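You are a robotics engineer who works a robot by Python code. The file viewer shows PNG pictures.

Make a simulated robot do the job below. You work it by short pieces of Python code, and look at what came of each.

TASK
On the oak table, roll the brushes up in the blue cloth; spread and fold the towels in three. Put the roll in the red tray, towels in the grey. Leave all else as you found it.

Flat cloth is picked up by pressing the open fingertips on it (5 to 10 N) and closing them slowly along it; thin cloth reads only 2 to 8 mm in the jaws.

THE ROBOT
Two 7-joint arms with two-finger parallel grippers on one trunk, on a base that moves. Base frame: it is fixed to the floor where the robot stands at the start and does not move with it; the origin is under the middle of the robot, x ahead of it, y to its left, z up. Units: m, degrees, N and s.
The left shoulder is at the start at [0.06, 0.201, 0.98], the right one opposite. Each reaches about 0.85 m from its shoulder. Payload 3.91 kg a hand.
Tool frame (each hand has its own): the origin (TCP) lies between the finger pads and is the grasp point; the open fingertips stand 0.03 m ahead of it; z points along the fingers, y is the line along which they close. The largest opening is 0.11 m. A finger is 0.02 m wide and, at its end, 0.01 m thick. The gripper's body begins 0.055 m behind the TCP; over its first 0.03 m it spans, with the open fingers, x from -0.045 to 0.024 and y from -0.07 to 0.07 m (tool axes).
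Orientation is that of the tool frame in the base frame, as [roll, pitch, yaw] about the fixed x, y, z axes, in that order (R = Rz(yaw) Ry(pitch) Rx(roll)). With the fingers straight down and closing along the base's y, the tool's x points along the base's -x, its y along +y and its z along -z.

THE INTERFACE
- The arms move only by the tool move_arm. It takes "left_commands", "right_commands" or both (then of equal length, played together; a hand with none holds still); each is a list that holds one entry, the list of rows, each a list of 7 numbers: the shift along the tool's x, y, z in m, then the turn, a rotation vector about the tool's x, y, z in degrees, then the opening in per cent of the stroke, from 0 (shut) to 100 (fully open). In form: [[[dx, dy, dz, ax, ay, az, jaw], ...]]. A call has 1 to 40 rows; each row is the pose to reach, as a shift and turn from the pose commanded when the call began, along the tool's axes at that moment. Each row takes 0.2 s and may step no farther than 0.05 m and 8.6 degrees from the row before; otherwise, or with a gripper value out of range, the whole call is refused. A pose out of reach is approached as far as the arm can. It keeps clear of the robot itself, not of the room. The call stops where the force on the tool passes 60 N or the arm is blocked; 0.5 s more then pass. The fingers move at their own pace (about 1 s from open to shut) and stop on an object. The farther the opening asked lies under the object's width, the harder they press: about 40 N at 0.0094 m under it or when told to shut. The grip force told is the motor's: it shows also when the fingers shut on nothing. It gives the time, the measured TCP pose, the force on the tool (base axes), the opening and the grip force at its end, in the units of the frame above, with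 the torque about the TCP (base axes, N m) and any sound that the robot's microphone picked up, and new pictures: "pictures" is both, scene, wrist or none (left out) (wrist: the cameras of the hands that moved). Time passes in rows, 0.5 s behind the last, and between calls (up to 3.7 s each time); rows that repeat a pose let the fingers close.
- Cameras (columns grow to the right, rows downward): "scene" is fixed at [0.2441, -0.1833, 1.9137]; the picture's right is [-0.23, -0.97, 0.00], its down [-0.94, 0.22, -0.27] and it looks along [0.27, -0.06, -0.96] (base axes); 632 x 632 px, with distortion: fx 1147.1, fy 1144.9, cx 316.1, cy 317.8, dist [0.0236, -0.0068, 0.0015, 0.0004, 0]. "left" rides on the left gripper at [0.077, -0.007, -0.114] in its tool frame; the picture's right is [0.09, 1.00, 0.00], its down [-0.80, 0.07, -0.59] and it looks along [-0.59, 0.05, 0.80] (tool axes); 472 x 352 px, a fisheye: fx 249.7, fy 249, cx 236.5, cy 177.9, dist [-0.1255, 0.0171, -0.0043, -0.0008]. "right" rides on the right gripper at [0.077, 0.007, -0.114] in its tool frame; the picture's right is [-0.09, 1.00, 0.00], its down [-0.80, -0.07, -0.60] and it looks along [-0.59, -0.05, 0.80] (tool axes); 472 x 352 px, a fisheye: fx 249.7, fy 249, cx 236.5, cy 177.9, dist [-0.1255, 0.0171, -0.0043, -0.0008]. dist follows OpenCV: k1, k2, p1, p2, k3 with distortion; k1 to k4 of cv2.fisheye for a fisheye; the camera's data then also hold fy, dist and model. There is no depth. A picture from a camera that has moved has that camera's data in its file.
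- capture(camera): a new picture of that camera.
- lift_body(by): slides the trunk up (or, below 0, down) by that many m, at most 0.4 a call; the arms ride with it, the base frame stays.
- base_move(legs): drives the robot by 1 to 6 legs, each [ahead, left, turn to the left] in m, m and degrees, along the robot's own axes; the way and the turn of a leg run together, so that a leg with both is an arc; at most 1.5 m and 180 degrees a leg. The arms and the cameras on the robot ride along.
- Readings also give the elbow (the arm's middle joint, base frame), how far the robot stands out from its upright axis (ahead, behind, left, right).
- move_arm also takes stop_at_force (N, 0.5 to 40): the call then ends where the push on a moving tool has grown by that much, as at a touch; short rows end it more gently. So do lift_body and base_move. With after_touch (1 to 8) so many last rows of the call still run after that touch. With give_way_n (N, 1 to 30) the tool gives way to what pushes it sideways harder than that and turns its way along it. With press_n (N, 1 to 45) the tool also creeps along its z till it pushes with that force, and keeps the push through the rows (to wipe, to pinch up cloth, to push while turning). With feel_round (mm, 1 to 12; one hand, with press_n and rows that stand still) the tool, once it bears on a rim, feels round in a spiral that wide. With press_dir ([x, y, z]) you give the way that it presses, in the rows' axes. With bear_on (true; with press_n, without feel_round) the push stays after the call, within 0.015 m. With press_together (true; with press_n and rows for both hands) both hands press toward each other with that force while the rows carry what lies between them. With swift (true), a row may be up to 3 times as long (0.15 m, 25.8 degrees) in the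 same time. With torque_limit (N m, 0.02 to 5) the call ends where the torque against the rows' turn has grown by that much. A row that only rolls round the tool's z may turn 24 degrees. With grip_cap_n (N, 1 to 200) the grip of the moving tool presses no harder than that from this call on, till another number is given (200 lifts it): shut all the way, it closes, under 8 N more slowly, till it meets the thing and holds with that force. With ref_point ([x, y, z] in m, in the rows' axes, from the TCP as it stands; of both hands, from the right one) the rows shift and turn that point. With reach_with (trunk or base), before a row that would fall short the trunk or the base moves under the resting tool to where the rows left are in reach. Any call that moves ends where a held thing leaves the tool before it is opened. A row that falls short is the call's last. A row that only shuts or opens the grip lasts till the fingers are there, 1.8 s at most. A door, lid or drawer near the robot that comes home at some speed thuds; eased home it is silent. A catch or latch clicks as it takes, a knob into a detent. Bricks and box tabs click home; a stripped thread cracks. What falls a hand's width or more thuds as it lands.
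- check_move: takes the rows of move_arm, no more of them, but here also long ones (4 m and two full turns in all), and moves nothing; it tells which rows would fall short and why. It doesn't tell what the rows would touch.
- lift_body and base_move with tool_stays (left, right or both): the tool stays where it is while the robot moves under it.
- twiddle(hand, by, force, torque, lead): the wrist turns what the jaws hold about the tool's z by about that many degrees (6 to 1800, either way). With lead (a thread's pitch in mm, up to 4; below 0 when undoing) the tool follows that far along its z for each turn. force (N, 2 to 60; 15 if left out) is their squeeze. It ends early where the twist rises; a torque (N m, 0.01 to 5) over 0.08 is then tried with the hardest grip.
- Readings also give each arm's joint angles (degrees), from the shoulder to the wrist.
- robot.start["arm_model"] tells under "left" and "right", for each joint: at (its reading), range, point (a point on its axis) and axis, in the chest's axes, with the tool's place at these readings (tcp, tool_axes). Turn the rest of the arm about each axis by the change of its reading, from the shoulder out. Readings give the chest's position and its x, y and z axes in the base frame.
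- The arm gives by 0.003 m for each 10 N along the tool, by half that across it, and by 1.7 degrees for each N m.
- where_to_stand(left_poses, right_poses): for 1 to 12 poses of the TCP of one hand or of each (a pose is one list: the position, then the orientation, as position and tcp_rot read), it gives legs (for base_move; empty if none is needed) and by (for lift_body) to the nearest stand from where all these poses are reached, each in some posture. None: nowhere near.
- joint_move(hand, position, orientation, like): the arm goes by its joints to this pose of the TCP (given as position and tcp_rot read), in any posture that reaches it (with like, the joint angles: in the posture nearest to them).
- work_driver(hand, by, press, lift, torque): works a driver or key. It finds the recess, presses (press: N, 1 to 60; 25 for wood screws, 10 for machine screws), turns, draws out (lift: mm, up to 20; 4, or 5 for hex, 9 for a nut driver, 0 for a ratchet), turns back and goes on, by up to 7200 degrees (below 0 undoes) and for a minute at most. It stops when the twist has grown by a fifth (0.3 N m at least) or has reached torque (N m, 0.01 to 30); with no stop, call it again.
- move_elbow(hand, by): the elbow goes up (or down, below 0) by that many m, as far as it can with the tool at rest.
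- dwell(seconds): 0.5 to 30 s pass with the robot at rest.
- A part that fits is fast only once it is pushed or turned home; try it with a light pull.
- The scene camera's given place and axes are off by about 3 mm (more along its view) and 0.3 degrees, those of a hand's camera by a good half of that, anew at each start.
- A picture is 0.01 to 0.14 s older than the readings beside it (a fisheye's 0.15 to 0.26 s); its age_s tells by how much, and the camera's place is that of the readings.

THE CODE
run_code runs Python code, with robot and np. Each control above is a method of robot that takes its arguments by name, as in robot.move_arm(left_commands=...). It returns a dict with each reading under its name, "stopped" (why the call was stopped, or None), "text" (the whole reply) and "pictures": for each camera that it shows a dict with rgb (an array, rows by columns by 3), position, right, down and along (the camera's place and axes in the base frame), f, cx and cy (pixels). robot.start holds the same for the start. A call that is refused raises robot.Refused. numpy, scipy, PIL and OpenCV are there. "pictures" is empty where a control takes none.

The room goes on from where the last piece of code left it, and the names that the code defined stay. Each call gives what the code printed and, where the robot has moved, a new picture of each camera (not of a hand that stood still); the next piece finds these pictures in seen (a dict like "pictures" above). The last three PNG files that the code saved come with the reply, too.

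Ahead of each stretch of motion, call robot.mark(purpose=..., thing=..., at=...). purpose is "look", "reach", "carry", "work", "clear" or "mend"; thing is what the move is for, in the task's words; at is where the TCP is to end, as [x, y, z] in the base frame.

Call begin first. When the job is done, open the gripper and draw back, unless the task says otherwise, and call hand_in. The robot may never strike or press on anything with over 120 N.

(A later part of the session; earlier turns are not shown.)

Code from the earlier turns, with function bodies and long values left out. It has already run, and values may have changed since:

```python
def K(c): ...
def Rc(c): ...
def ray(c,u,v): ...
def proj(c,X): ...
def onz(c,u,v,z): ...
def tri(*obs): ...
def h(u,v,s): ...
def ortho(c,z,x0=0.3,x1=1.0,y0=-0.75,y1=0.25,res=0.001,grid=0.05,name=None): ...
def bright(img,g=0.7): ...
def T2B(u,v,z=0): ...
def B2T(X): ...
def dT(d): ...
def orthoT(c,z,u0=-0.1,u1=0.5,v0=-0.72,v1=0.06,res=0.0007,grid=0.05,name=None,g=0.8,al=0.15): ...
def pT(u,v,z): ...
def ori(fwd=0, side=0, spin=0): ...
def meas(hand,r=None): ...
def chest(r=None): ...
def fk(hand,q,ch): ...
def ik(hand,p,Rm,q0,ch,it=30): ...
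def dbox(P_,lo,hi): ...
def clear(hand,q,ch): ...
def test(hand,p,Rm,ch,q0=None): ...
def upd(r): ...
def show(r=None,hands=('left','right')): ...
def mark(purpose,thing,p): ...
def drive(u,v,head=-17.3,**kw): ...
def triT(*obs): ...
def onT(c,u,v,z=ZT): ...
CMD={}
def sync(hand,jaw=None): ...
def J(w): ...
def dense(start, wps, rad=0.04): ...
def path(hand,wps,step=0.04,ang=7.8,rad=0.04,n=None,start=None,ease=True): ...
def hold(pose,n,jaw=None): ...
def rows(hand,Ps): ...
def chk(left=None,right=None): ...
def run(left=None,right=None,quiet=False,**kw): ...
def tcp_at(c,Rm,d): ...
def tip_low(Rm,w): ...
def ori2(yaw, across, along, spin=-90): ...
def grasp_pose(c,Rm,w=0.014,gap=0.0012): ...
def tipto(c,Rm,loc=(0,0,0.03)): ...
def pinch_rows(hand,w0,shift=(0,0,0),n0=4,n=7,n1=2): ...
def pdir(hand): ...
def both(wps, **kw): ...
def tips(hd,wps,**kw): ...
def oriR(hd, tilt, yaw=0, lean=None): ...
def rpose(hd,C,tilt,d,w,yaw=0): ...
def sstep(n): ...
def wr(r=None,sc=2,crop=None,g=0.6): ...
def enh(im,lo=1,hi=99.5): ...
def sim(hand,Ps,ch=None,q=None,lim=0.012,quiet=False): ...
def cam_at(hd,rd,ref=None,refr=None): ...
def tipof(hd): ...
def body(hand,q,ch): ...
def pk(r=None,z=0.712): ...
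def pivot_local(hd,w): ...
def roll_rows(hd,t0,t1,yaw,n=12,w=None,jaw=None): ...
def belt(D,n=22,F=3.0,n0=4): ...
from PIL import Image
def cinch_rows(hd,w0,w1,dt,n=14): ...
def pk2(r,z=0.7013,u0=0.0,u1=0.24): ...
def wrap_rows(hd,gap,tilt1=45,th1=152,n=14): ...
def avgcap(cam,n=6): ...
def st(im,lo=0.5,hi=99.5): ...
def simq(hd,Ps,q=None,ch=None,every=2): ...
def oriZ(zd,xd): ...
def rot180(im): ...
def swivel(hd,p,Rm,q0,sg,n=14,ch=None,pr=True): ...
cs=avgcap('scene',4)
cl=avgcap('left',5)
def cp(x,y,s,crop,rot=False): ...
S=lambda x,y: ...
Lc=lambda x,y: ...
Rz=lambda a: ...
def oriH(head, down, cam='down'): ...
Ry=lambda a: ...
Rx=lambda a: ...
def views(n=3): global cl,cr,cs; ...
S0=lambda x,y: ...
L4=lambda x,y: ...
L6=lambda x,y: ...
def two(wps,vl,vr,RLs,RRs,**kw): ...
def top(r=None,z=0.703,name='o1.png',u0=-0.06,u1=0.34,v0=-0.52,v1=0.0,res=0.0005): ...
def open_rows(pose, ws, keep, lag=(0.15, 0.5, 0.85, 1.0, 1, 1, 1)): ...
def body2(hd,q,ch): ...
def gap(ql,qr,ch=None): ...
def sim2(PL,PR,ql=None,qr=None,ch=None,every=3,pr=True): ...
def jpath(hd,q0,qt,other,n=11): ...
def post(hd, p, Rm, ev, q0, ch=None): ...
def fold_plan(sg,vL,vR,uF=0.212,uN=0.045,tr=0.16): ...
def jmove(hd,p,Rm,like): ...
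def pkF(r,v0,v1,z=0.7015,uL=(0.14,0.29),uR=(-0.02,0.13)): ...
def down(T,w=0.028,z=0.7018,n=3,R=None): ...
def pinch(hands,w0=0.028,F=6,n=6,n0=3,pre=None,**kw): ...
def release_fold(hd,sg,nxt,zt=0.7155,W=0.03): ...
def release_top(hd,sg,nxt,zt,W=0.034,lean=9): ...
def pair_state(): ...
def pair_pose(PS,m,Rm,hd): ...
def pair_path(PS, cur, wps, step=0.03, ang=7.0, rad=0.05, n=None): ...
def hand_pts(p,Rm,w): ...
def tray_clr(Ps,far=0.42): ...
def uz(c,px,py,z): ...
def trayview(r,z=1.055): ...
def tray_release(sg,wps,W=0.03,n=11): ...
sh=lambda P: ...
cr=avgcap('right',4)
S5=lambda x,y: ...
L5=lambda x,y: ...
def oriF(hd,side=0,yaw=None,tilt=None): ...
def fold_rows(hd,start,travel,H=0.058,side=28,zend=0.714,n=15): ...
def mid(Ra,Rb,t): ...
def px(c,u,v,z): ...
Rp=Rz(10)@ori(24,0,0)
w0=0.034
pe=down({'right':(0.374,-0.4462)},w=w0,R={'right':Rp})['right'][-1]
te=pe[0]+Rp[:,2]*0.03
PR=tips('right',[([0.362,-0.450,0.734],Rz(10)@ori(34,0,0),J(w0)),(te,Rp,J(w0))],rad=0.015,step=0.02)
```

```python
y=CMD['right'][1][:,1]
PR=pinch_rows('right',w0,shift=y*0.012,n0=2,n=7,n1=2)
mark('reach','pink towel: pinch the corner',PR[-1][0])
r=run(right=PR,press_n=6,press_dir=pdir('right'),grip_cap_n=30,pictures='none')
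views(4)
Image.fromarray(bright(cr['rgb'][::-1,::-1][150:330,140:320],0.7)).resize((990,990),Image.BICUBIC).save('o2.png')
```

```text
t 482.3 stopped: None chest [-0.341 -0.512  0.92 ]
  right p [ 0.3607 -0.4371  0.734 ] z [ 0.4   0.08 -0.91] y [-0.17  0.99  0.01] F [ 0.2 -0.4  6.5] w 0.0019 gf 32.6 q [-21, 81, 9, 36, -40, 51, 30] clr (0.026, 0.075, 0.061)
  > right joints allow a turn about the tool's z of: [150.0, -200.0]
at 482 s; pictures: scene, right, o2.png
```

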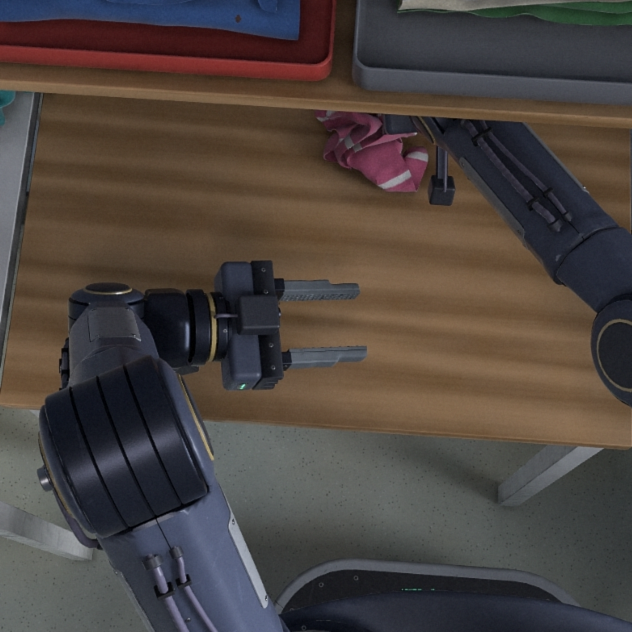

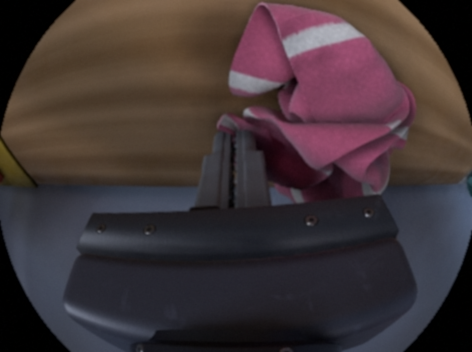

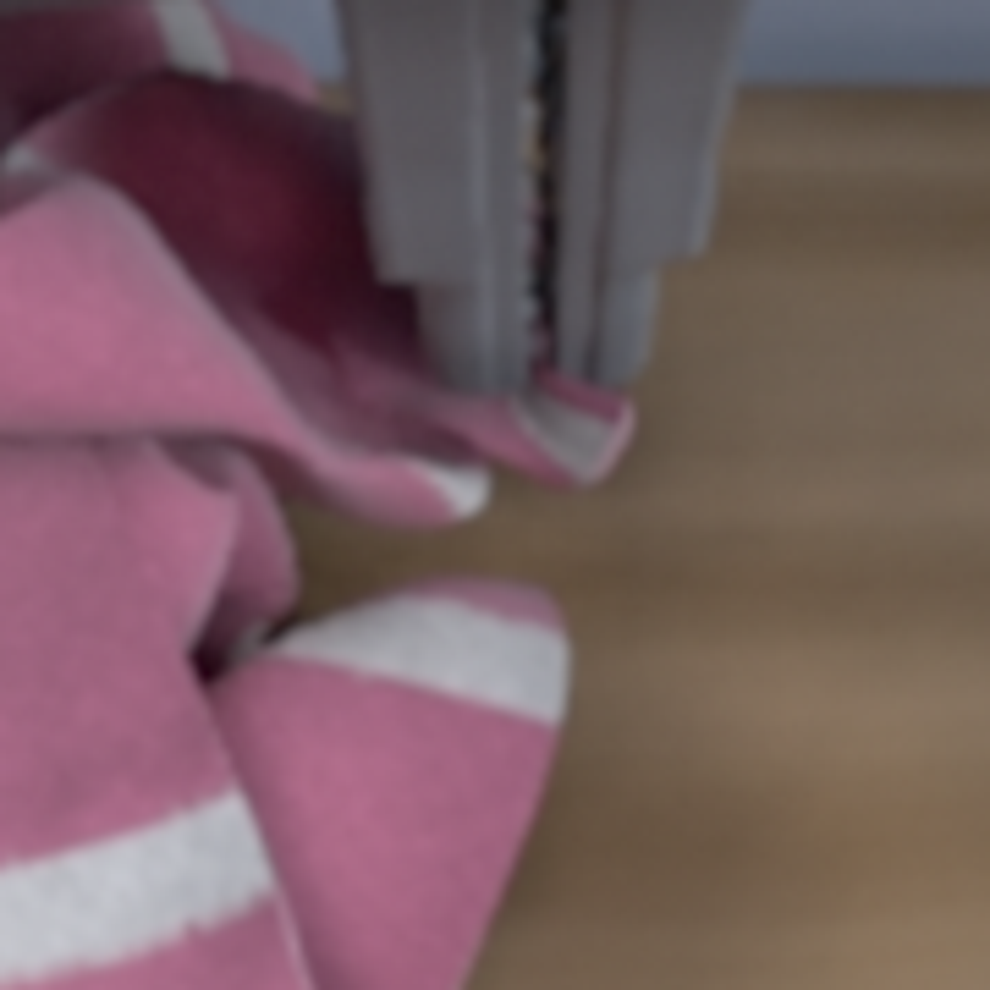

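```python
RH=oriZ([0.10,0.57,-0.815],[-0.15,1,0.5]); print(RH.round(2))
Ra=Rz(4)@ori(35,4,0); Rb=oriZ([0.55,0.2,-0.81],[-1,0.35,0]); Rc=oriZ([0.38,0.38,-0.84],[-0.7,0.7,0])
PR=tips('right',[([0.352,-0.470,0.728],Ra,0.),([0.26,-0.535,0.765],Rb,0.),([0.135,-0.58,0.85],Rc,0.),([0.115,-0.588,1.11],RH,0.)],step=0.032,rad=0.04)
print(len(PR)); simq('right',PR,every=2); sim2([CMD['left']],PR,pr=False); chk(right=PR)
```

```text
[[-0.15  0.98  0.1 ]
 [ 0.82  0.06  0.57]
 [ 0.55  0.17 -0.82]]
20
0 [ 0.353 -0.449  0.739] [-21, 76, 6, 47, -43, 43, 37] 0.0001 elb [ 0.02 -0.63  1.04] (0.024, 0.075, 0.074)
2 [ 0.313 -0.489  0.761] [-25, 62, -6, 73, -47, 24, 61] 0.0 elb [-0.01 -0.65  1.11] (0.036, 0.082, 0.129)
4 [ 0.267 -0.523  0.78 ] [-26, 52, -10, 89, -44, 15, 74] 0.0 elb [-0.05 -0.67  1.16] (0.042, 0.09, 0.162)
6 [ 0.218 -0.551  0.807] [-23, 41, -7, 100, -38, 13, 78] 0.0 elb [-0.08 -0.72  1.19] (0.057, 0.113, 0.199)
8 [ 0.17  -0.572  0.842] [-13, 30, 4, 108, -30, 19, 75] 0.0 elb [-0.12 -0.78  1.21] (0.058, 0.148, 0.236)
10 [ 0.129 -0.59   0.883] [-3, 20, 15, 112, -16, 27, 71] 0.0 elb [-0.17 -0.82  1.22] (0.054, 0.193, 0.267)
12 [ 0.12  -0.595  0.945] [0, 15, 19, 104, -7, 43, 74] 0.0 elb [-0.2  -0.82  1.23] (0.034, 0.25, 0.267)
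14 [ 0.118 -0.598  1.007] [-1, 13, 19, 94, -1, 58, 82] 0.0 elb [-0.21 -0.82  1.23] (0.029, 0.301, 0.264)
16 [ 0.115 -0.602  1.069] [-3, 13, 19, 83, 3, 72, 92] 0.0 elb [-0.21 -0.82  1.23] (0.041, 0.301, 0.264)
18 [ 0.112 -0.605  1.125] [-4, 15, 19, 71, 6, 83, 102] 0.0 elb [-0.2  -0.82  1.23] (0.079, 0.301, 0.267)
19 [ 0.112 -0.605  1.134] [-4, 15, 19, 69, 7, 85, 104] 0.0 elb [-0.2  -0.82  1.23] (0.086, 0.301, 0.268)
 => min gap 0.129 min clr [0.024 0.075 0.074] err 0.0001
 sim right 20 rows; min clr shelf/table/wall [0.024 0.075 0.074] at [0 0 0] err 0.0001 q [-4, 15, 19, 69, 7, 85, 104]
 check: every row is in reach
at 482 s; pictures: scene
```

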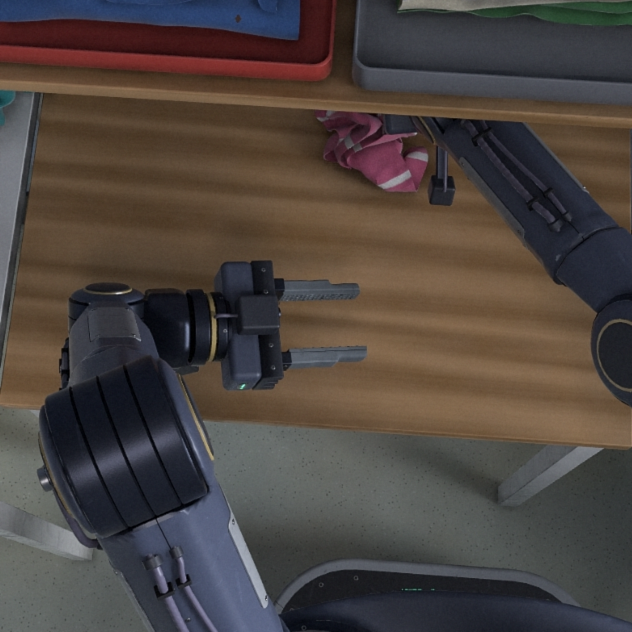

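```python
PR=tips('right',[([0.352,-0.470,0.728],Ra,0.),([0.26,-0.535,0.765],Rb,0.),([0.125,-0.58,0.85],Rc,0.),([0.11,-0.588,1.11],RH,0.)],step=0.032,rad=0.04)
chk(right=PR)
mark('work','spread the pink towel: lift by a corner',PR[-1][0])
r=run(right=PR+hold(PR[-1],2),pictures='none')
views(4)
Image.fromarray(bright(cl['rgb'][::-1,::-1],0.55)).resize((1416,1056),Image.BICUBIC).save('o1.png')
Image.fromarray(bright(cr['rgb'][0:220,100:380],0.7)).resize((1120,880),Image.BICUBIC).save('o2.png')
```

```text
sim right 20 rows; min clr shelf/table/wall [0.024 0.075 0.074] at [0 0 0] err 0.0001 q [-4, 14, 19, 70, 7, 85, 104]
 check: every row is in reach
t 487.5 stopped: None chest [-0.341 -0.513  0.92 ]
  right p [ 0.1065 -0.6038  1.1346] z [ 0.09  0.57 -0.82] y [0.98 0.07 0.16] F [-0.1  1.  -0.3] w 0.0019 gf 32.6 q [-10, 14, 12, 70, 9, 85, 103] clr (0.091, 0.302, 0.275)
  > right joints allow a turn about the tool's z of: [70.0, -320.0]
at 488 s; pictures: scene, right, o1.png, o2.png
```

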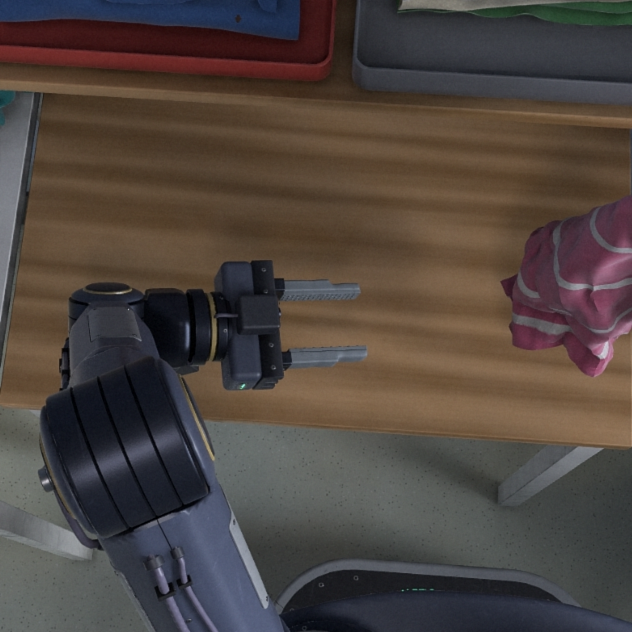

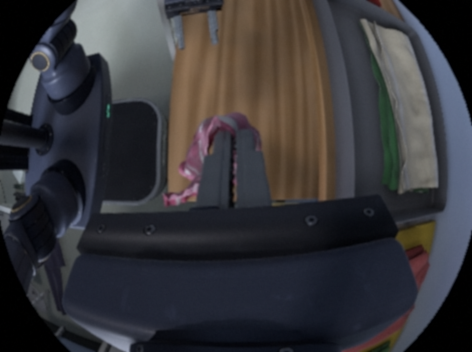

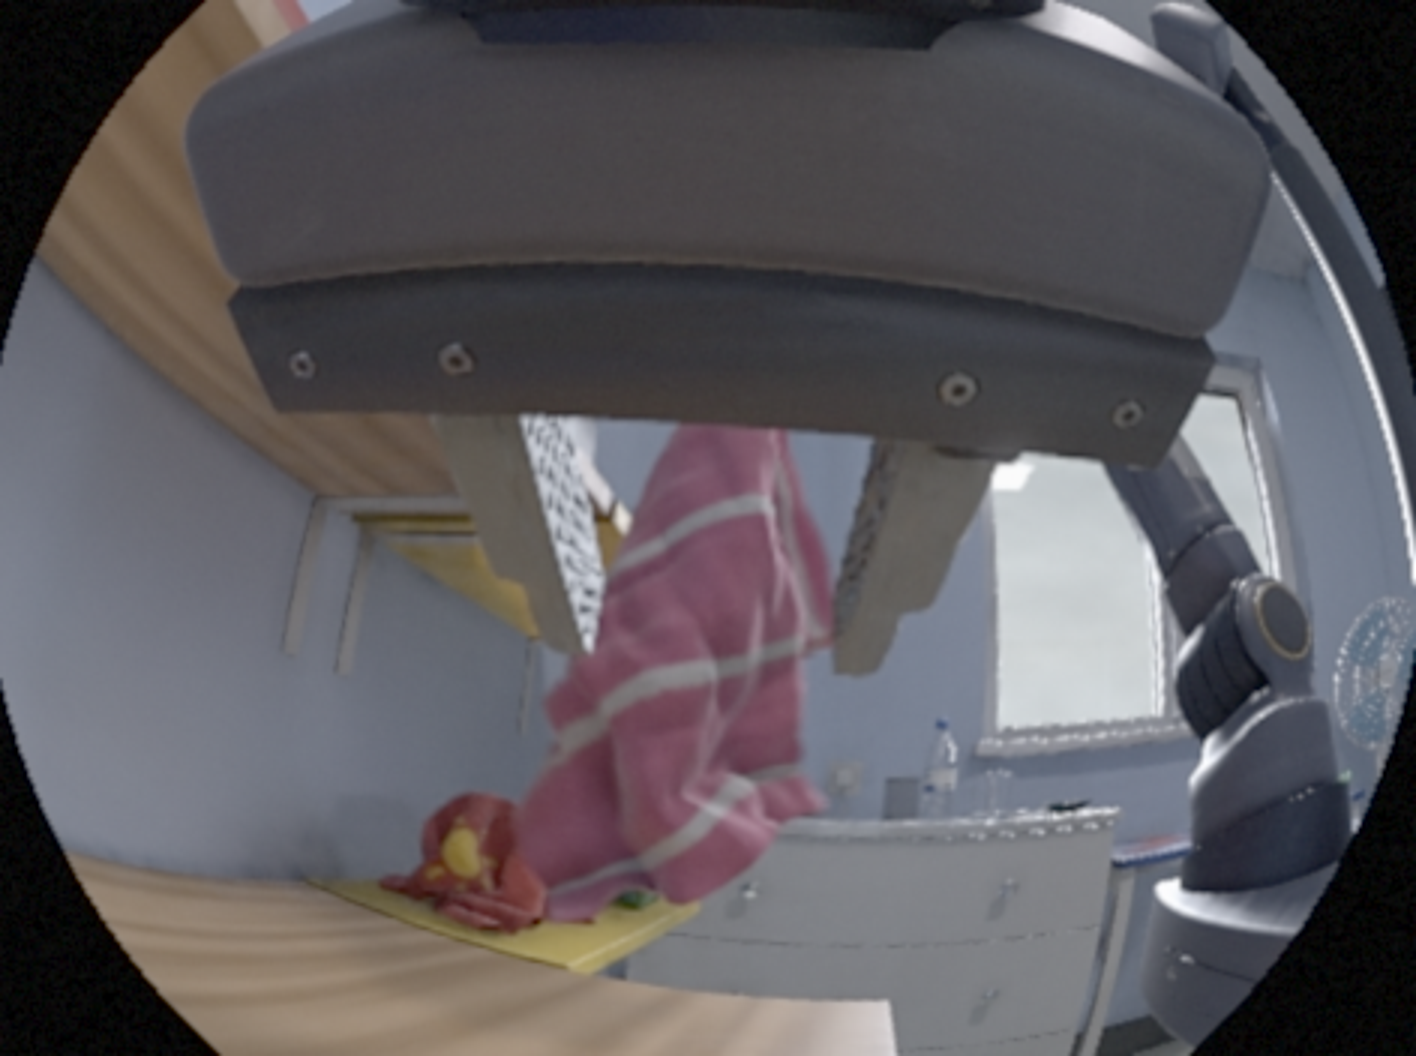

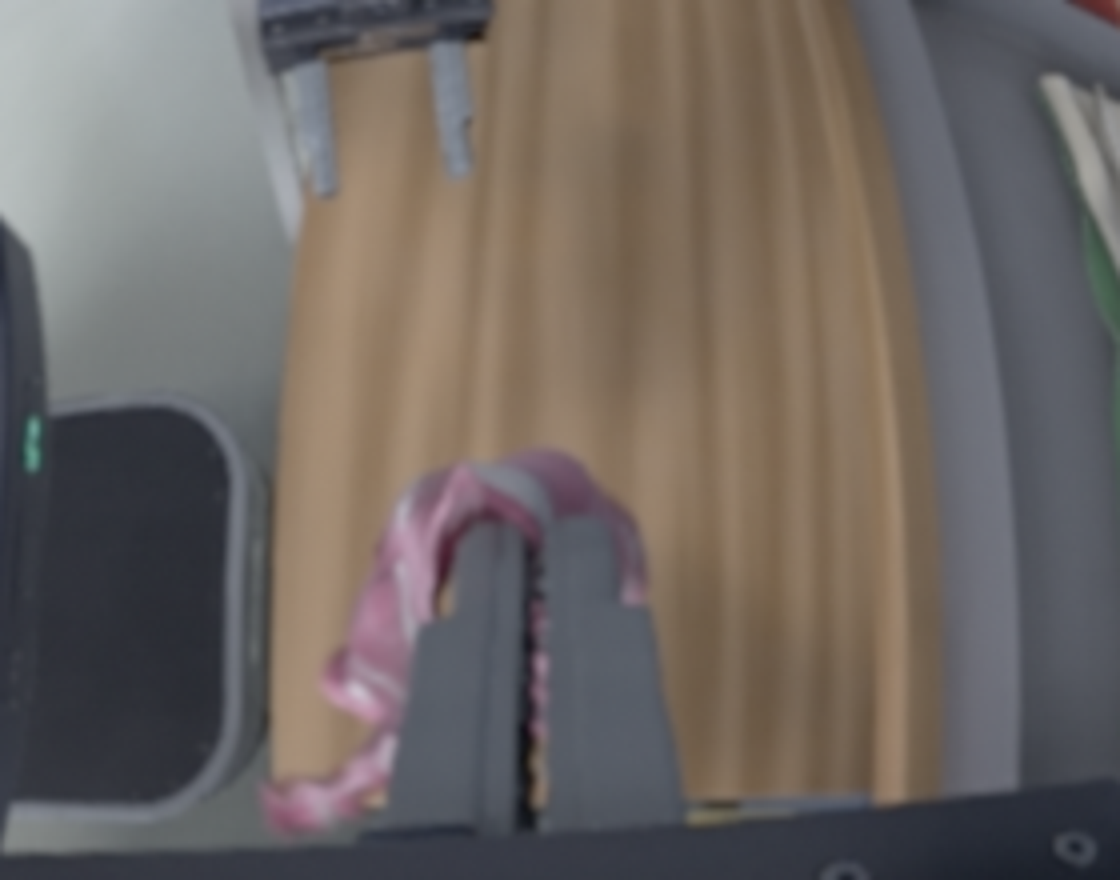

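```python
views(5)
crL=(160,130,300,320); sL=6
Image.fromarray(bright(cl['rgb'][::-1,::-1][crL[1]:crL[3],crL[0]:crL[2]],0.6)).resize(((crL[2]-crL[0])*sL,(crL[3]-crL[1])*sL),Image.BICUBIC).save('o1.png')
crS=(482,185,632,390); sS=5.5
Image.fromarray(bright(cs['rgb'][crS[1]:crS[3],crS[0]:crS[2]],0.65)).resize((int((crS[2]-crS[0])*sS),int((crS[3]-crS[1])*sS)),Image.BICUBIC).save('o2.png')
crR=(150,100,270,220); sR=8
Image.fromarray(bright(cr['rgb'][crR[1]:crR[3],crR[0]:crR[2]],0.8)).resize((960,960),Image.BICUBIC).save('o3.png')
```

```text
at 492 s; pictures: o1.png, o2.png, o3.png
```

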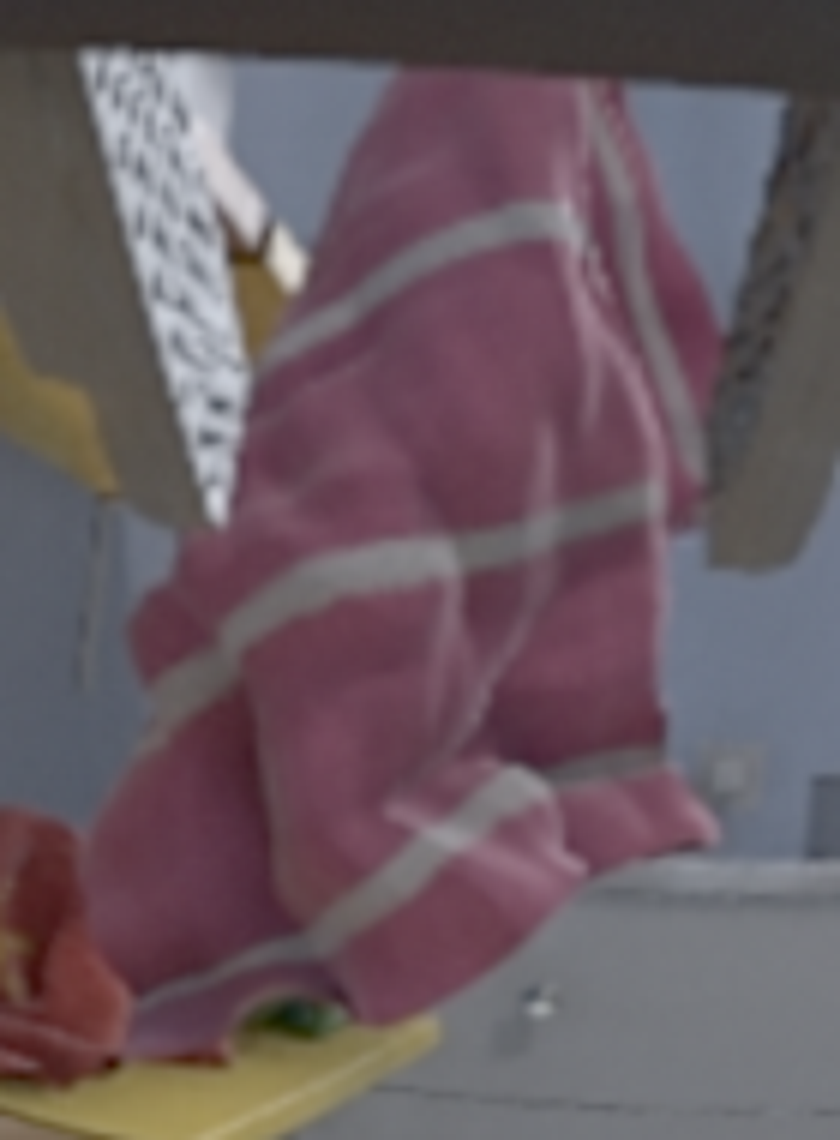

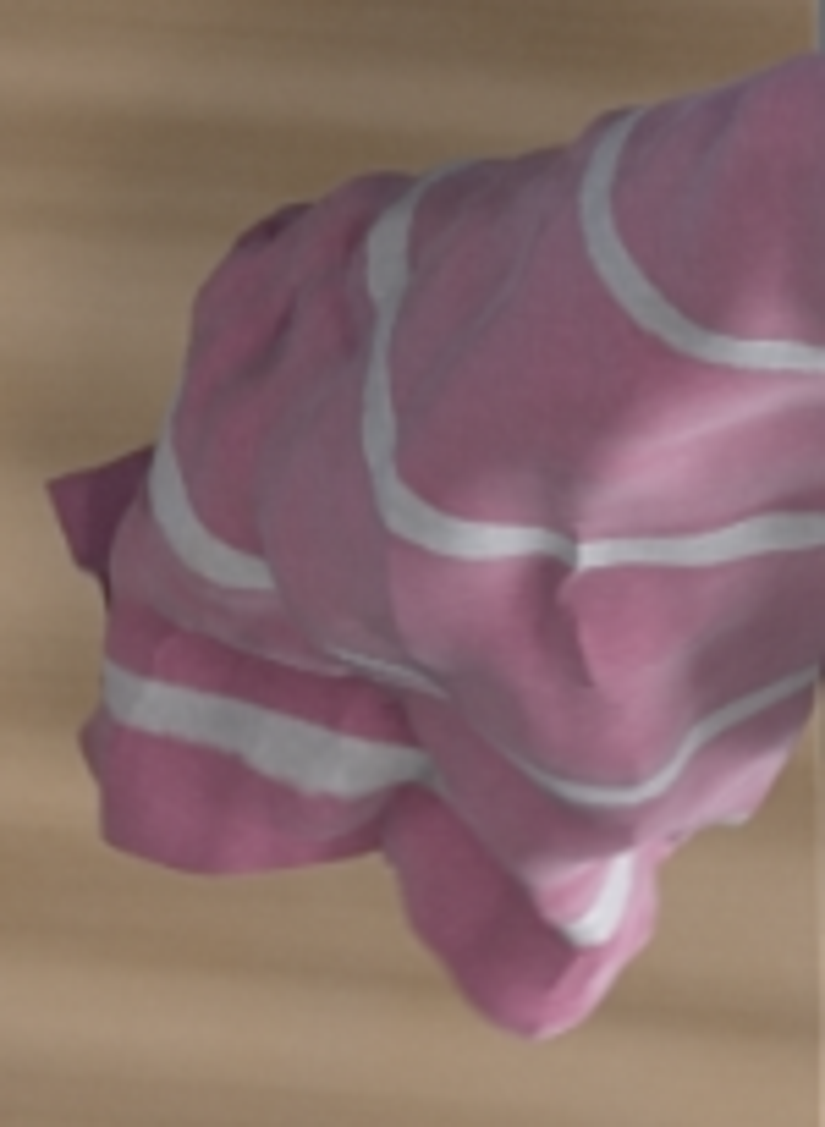

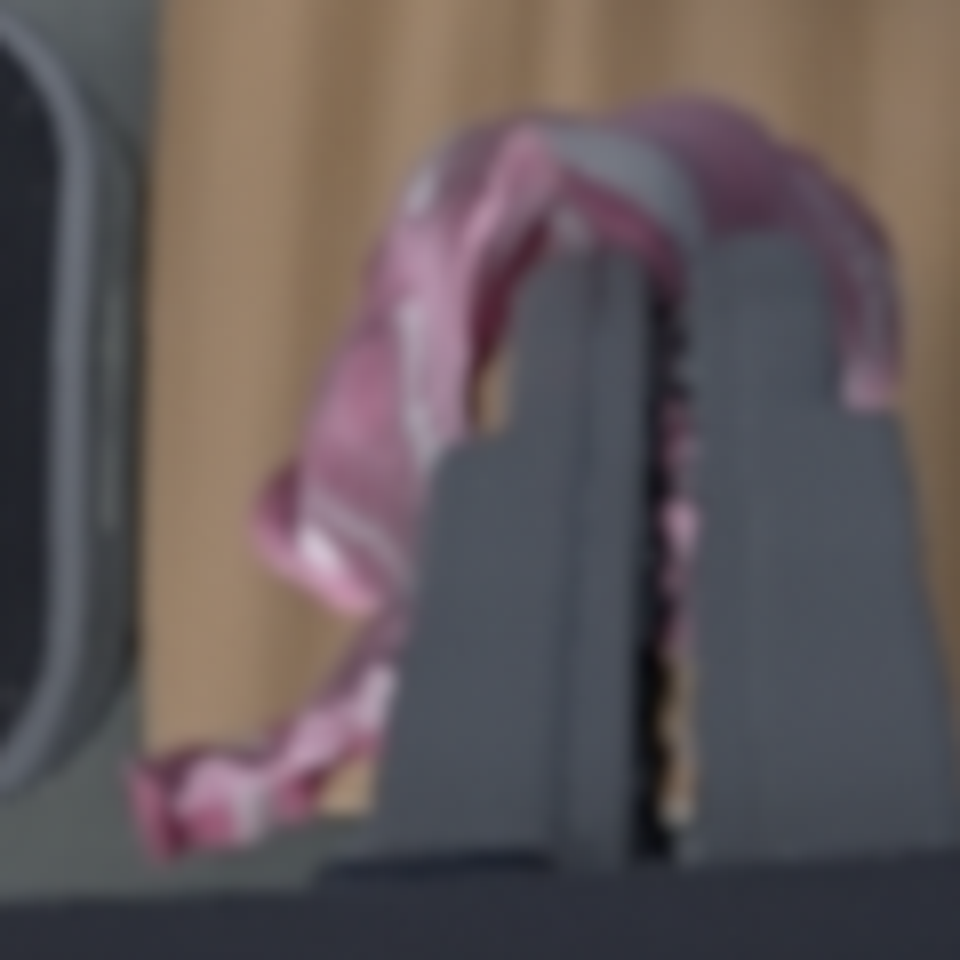

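```python
def L_(x,y): return (cl,*cp(x,y,sL,crL,True))
def S_(x,y): return (cs,*cp(x,y,sS,crS))
def R_(x,y): return (cr,*cp(x,y,sR,crR))
print('corner a',triT(L_(718,830),S_(535,1037)))
print('corner b',triT(L_(718,830),S_(655,915)))
print('stripe end',triT(L_(665,758),S_(595,935)),triT(L_(665,758),S_(628,858)))
print('stripe2 end',triT(L_(660,495),S_(810,680)),triT(L_(660,495),S_(620,797)))
print('bulge',triT(L_(583,868),S_(385,850)),triT(L_(583,868),S_(535,1037)))
print('stripe bulge',triT(L_(545,790),S_(430,765)),triT(L_(545,790),S_(595,935)))
print('bottom',triT(L_(228,1060),S_(50,485)),triT(L_(365,1020),S_(82,740)))
print('R knob',triT(R_(255,520),S_(535,1037)),triT(R_(360,610),S_(655,915)),triT(R_(135,770),L_(718,830)),triT(R_(255,520),L_(718,830)),triT(R_(255,520),L_(583,868)))
print(B2T(np.array(cs['position'])),B2T(np.array(cl['position'])),B2T(np.array(cr['position'])))
```

```text
Traceback (most recent call last):
  File "code176", line 4, in <module>
    print('corner a',triT(L_(718,830),S_(535,1037)))
                     ~~~~^^^^^^^^^^^^^^^^^^^^^^^^^^
  File "code10", line 3, in triT
    X,e=tri(*obs); return B2T(X).round(4),e
        ~~~^^^^^^
  File "code2", line 35, in tri
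    o,d=ray(c,u,v); M=np.eye(3)-np.outer(d,d); A+=M;b+=M@o;L.append((o,M))
        ~~~^^^^^^^
  File "code2", line 18, in ray
    d=Rc(c)@d; return np.array(c['position'],float),d/np.linalg.norm(d)
      ~~^^^
TypeError: 'numpy.ndarray' object is not callable
at 492 s; pictures: none, as the robot has not moved
```

```python
def Rc(c):
    M=np.array([c['right'],c['down'],c['along']],float).T
    u,_,vt=np.linalg.svd(M); return u@vt
print('corner a',triT(L_(718,830),S_(535,1037)))
print('corner b',triT(L_(718,830),S_(655,915)))
print('stripe end',triT(L_(665,758),S_(595,935)),triT(L_(665,758),S_(628,858)))
print('stripe2 end',triT(L_(660,495),S_(810,680)),triT(L_(660,495),S_(620,797)))
print('bulge',triT(L_(583,868),S_(385,850)),triT(L_(583,868),S_(535,1037)))
print('stripe bulge',triT(L_(545,790),S_(430,765)),triT(L_(545,790),S_(595,935)))
print('bottom',triT(L_(228,1060),S_(50,485)),triT(L_(365,1020),S_(82,740)))
print('R knob',triT(R_(255,520),S_(535,1037)),triT(R_(360,610),S_(655,915)),triT(R_(135,770),L_(718,830)),triT(R_(255,520),L_(718,830)),triT(R_(255,520),L_(583,868)))
print(B2T(np.array(cs['position'])),B2T(np.array(cl['position'])),B2T(np.array(cr['position'])))
```

```text
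corner a (array([ 0.0444, -0.5877,  0.8357]), [0.0024, 0.0024])
corner b (array([ 0.0555, -0.6074,  0.8386]), [0.0136, 0.0136])
stripe end (array([ 0.059 , -0.594 ,  0.8541]), [0.0021, 0.0021]) (array([ 0.0657, -0.5993,  0.8561]), [0.0088, 0.0088])
stripe2 end (array([ 0.0748, -0.612 ,  0.9299]), [0.0111, 0.0111]) (array([ 0.0644, -0.583 ,  0.9206]), [0.0025, 0.0025])
bulge (array([ 0.0766, -0.5634,  0.8258]), [0.0049, 0.0049]) (array([ 0.0628, -0.5904,  0.8211]), [0.0121, 0.0121])
stripe bulge (array([ 0.0876, -0.5676,  0.8444]), [0.0048, 0.0048]) (array([ 0.0759, -0.596 ,  0.8413]), [0.011, 0.011])
bottom (array([ 0.1486, -0.5114,  0.7778]), [0.0134, 0.0134]) (array([ 0.1084, -0.5143,  0.7888]), [0.0008, 0.0008])
R knob (array([ 0.0457, -0.5923,  0.8312]), [0.0042, 0.0042]) (array([ 0.0691, -0.6126,  0.8328]), [0.0038, 0.0038]) (array([ 0.0298, -0.6504,  0.8373]), [0.0135, 0.0135]) (array([ 0.0429, -0.5959,  0.835 ]), [0.0008, 0.0008]) (array([ 0.0589, -0.594 ,  0.8253]), [0.0162, 0.0162])
[-0.21997637 -0.35266995  1.9137    ] [ 0.03581236 -0.21989833  0.836     ] [ 0.09042724 -0.60508267  1.2712    ]
at 492 s; pictures: none, as the robot has not moved
```

```python
print([ (j['range']) for j in robot.start['arm_model']['right']['joints']] if 'joints' in robot.start['arm_model']['right'] else robot.start['arm_model']['right'])
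t0=tipof('right'); R0r=CMD['right'][1].copy()
for yw in (-60,-75,-90):
    PRt=tips('right',[(t0,Rz(yw)@R0r,0.)],ang=6)
    print(yw,len(PRt)); simq('right',PRt,every=20)
    print(robot.check_move(right_commands=[rows('right',PRt)])['text'])
```

```text
{'at': [22.47, 6.07, -3.66, 114.13, -22.18, 52.82, -13.63], 'range': [[-129.0, 129.0], [-84.0, 118.0], [-147.0, 147.0], [2.0, 152.0], [-164.0, 164.0], [-115.0, 115.0], [-172.0, 172.0]], 'point': [[0.0586, -0.1454, -0.1507], [0.0583, -0.2004, 0.0005], [0.0681, -0.2388, 0.0939], [0.0908, -0.3282, 0.3118], [0.1683, -0.347, 0.2516], [0.3328, -0.387, 0.1238], [0.333, -0.387, 0.0538]], 'axis': [[0.0016, 0.342, -0.9397], [0.3816, 0.8684, 0.3167], [0.0962, -0.378, 0.9208], [0.4395, 0.8461, 0.3015], [0.7757, -0.1883, -0.6023], [0.2361, 0.9717, 0.0002], [0.0024, -0.0004, -1.0]], 'slides': [False, False, False, False, False, False, False], 'tcp': [0.3333, -0.3871, -0.0812], 'tool_axes': [[-1.0, 0.0004, -0.0024], [0.0004, 1.0, -0.0004], [0.0024, -0.0004, -1.0]]}
-60 12
0 [ 0.106 -0.603  1.135] [-10, 13, 12, 72, 8, 84, 106] 0.0 elb [-0.21 -0.81  1.24] (0.09, 0.302, 0.277)
11 [ 0.093 -0.593  1.135] [-99, 10, -71, 87, -12, 64, 170] 0.0 elb [-0.29 -0.77  1.25] (0.153, 0.302, 0.333)
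every row is in reach
-75 14
0 [ 0.106 -0.603  1.135] [-10, 13, 12, 72, 8, 83, 106] 0.0 elb [-0.21 -0.81  1.24] (0.09, 0.302, 0.277)
13 [ 0.092 -0.588  1.135] [-105, 30, -93, 86, 6, 64, 170] 0.0 elb [-0.33 -0.66  1.25] (0.163, 0.301, 0.341)
every row is in reach
-90 17
0 [ 0.106 -0.603  1.135] [-10, 13, 12, 72, 8, 84, 106] 0.0 elb [-0.21 -0.81  1.24] (0.09, 0.302, 0.277)
16 [ 0.092 -0.584  1.135] [-99, 50, -106, 84, 25, 72, 170] 0.0 elb [-0.32 -0.55  1.21] (0.168, 0.302, 0.334)
every row is in reach
at 492 s; pictures: scene
```

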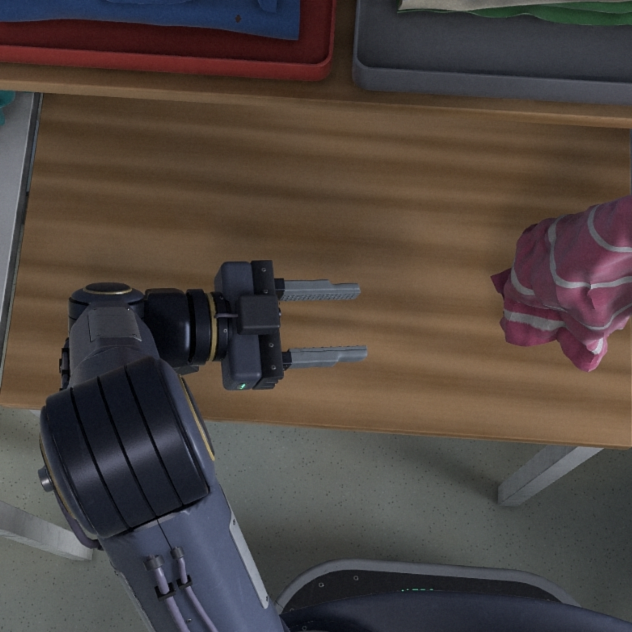

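```python
RLg=oriH(-42,17)
PRt=tips('right',[([0.15,-0.59,1.112],Rz(-50)@R0r,0.)],n=14)
PLt=tips('left',[([0.060,-0.500,0.866],RLg,J(0.055))],n=14)
ql,qr=sim2(PLt,PRt,every=4); chk(PLt,PRt)
Pg=tips('left',[([0.125,-0.558,0.848],RLg,J(0.055))],start=PLt[-1])
print(robot.check_move(left_commands=[rows('left',PLt+Pg)])['text']); simq('left',Pg,q=ql)
```

```text
0 L [-7, 29, -39, 117, 70, 84, -151] (0.125, 0.107, 0.327) R [-10, 14, 12, 71, 8, 84, 105] (0.089, 0.302, 0.274) gap 0.283 err 0.0001
4 L [-14, 24, -37, 130, 85, 70, -156] (0.142, 0.106, 0.347) R [-14, 11, 10, 75, 3, 76, 121] (0.095, 0.302, 0.278) gap 0.281 err 0.0
8 L [-22, 22, -33, 141, 111, 59, -167] (0.162, 0.111, 0.369) R [-18, 9, 9, 78, -6, 69, 140] (0.104, 0.302, 0.278) gap 0.265 err 0.0
12 L [-53, 32, -46, 148, 144, 64, -170] (0.182, 0.121, 0.392) R [-23, 9, 8, 79, -17, 66, 160] (0.115, 0.302, 0.281) gap 0.242 err 0.0
13 L [-55, 33, -47, 148, 147, 64, -170] (0.183, 0.122, 0.394) R [-24, 9, 8, 79, -18, 66, 162] (0.116, 0.302, 0.281) gap 0.24 err 0.0002
 => min gap 0.24 min clr [0.089 0.106 0.274] err 0.0002
 sim left 14 rows; min clr shelf/table/wall [0.125 0.106 0.327] at [0 4 0] err 0.0002 q [-55, 33, -47, 148, 147, 64, -170]
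 sim right 14 rows; min clr shelf/table/wall [0.089 0.302 0.274] at [0 0 0] err 0.0001 q [-24, 9, 8, 79, -18, 66, 162]
 check: every row is in reach
every row is in reach
0 [ 0.052 -0.493  0.871] [-55, 36, -45, 145, 149, 64, -169] 0.0 elb [-0.17 -0.37  1.23] (0.174, 0.113, 0.38)
2 [ 0.096 -0.532  0.859] [-55, 44, -40, 135, 155, 61, -165] 0.0 elb [-0.15 -0.41  1.22] (0.147, 0.09, 0.336)
3 [ 0.104 -0.539  0.857] [-55, 45, -40, 133, 155, 60, -165] 0.0 elb [-0.14 -0.41  1.21] (0.143, 0.087, 0.329)
at 492 s; pictures: scene
```

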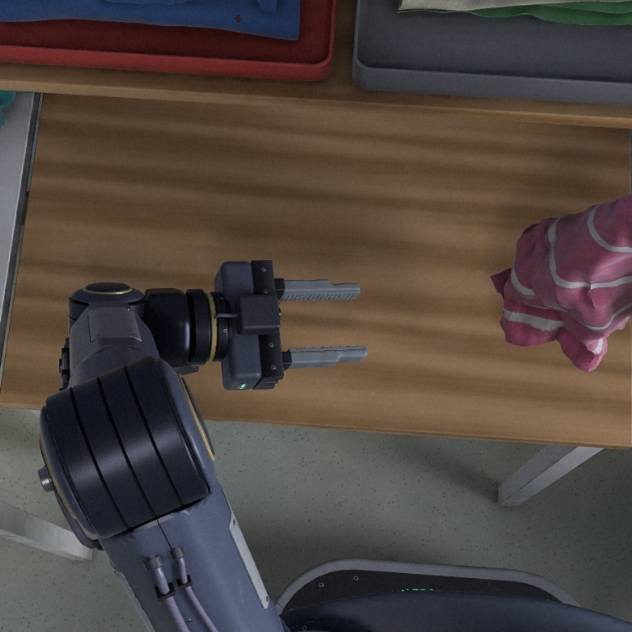

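```python
RLg=oriH(-54,18); cg=np.array([0.124,-0.570,0.850])
PRt=tips('right',[([0.16,-0.62,1.112],Rz(-56)@R0r,0.)],n=14)
PLt=tips('left',[(cg-RLg[:,2]*0.06,RLg,J(0.055))],n=14)
ql,qr=sim2(PLt,PRt,every=4); chk(PLt,PRt)
Pg=tips('left',[(cg+RLg[:,2]*0.022,RLg,J(0.055))],start=PLt[-1])
print(robot.check_move(left_commands=[rows('left',PLt+Pg)])['text']); simq('left',Pg,q=ql)
```

```text
0 L [-7, 29, -39, 117, 70, 84, -150] (0.123, 0.107, 0.325) R [-10, 14, 12, 71, 8, 84, 105] (0.088, 0.302, 0.274) gap 0.283 err 0.0001
4 L [-14, 27, -36, 125, 82, 72, -152] (0.127, 0.108, 0.33) R [-13, 10, 10, 75, 3, 75, 122] (0.095, 0.302, 0.276) gap 0.281 err 0.0
8 L [-22, 26, -32, 132, 101, 60, -158] (0.132, 0.11, 0.335) R [-17, 8, 8, 78, -7, 69, 142] (0.107, 0.302, 0.275) gap 0.262 err 0.0
12 L [-32, 28, -28, 136, 125, 53, -167] (0.138, 0.111, 0.342) R [-22, 9, 7, 79, -19, 66, 163] (0.12, 0.302, 0.277) gap 0.239 err 0.0
13 L [-33, 28, -27, 136, 127, 53, -167] (0.138, 0.111, 0.342) R [-22, 9, 6, 79, -20, 66, 165] (0.121, 0.302, 0.278) gap 0.237 err 0.0001
 => min gap 0.237 min clr [0.088 0.107 0.274] err 0.0001
 sim left 14 rows; min clr shelf/table/wall [0.123 0.107 0.325] at [0 0 0] err 0.0001 q [-33, 28, -27, 136, 127, 53, -167]
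 sim right 14 rows; min clr shelf/table/wall [0.088 0.302 0.274] at [0 0 0] err 0.0001 q [-22, 9, 6, 79, -20, 66, 165]
 check: every row is in reach
every row is in reach
0 [ 0.083 -0.514  0.873] [-33, 31, -26, 134, 130, 53, -168] 0.0 elb [-0.14 -0.3   1.23] (0.134, 0.105, 0.333)
2 [ 0.114 -0.557  0.855] [-36, 40, -23, 126, 137, 52, -168] 0.0 elb [-0.11 -0.34  1.21] (0.127, 0.088, 0.302)
3 [ 0.12  -0.564  0.852] [-36, 41, -23, 125, 138, 52, -168] 0.0002 elb [-0.1  -0.35  1.2 ] (0.127, 0.085, 0.297)
at 492 s; pictures: scene
```

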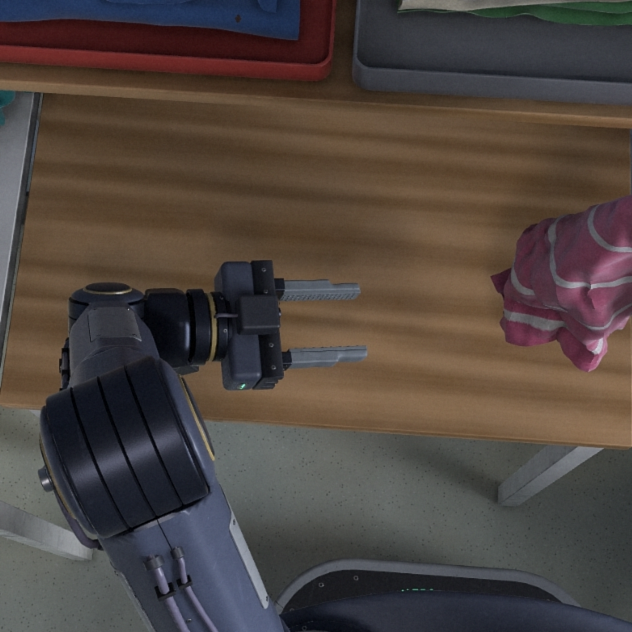

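```python
mark('reach','pink towel: second corner',tipto(cg,RLg))
r=run(left=PLt,right=PRt,pictures='none')
def zoom3(crL_=(140,110,340,330),crS_=(452,130,632,330),crR_=(130,60,330,220)):
    global crL,crS,crR,sL,sS,sR
    crL,crS,crR=crL_,crS_,crR_; sL,sS,sR=5,5,5
    for c,cr_,nm,g,ro in ((cl,crL,'o1.png',0.6,True),(cs,crS,'o2.png',0.65,False),(cr,crR,'o3.png',0.8,False)):
        im=c['rgb'][::-1,::-1] if ro else c['rgb']
        Image.fromarray(bright(im[cr_[1]:cr_[3],cr_[0]:cr_[2]],g)).resize(((cr_[2]-cr_[0])*5,(cr_[3]-cr_[1])*5),Image.BICUBIC).save(nm)
views(4); zoom3()
```

```text
t 496.0 stopped: None chest [-0.342 -0.513  0.92 ]
  left p [ 0.0726 -0.5005  0.8771] z [ 0.55 -0.77 -0.31] y [0.81 0.58 0.  ] F [ 1.  -0.4  0.4] w 0.0559 gf 0.0 q [-31, 28, -26, 136, 126, 53, -168] clr (0.14, 0.111, 0.345)
  right p [ 0.1448 -0.6274  1.1364] z [ 0.53  0.24 -0.82] y [ 0.61 -0.78  0.16] F [ 0.4  1.3 -0.1] w 0.0019 gf 32.7 q [-23, 8, 6, 79, -20, 66, 166] clr (0.122, 0.302, 0.28)
  > left joints allow a turn about the tool's z of: [60.0, -360.0]
  > right joints allow a turn about the tool's z of: [0.0, -340.0]
at 496 s; pictures: scene, right, left, o1.png, o2.png, o3.png
```

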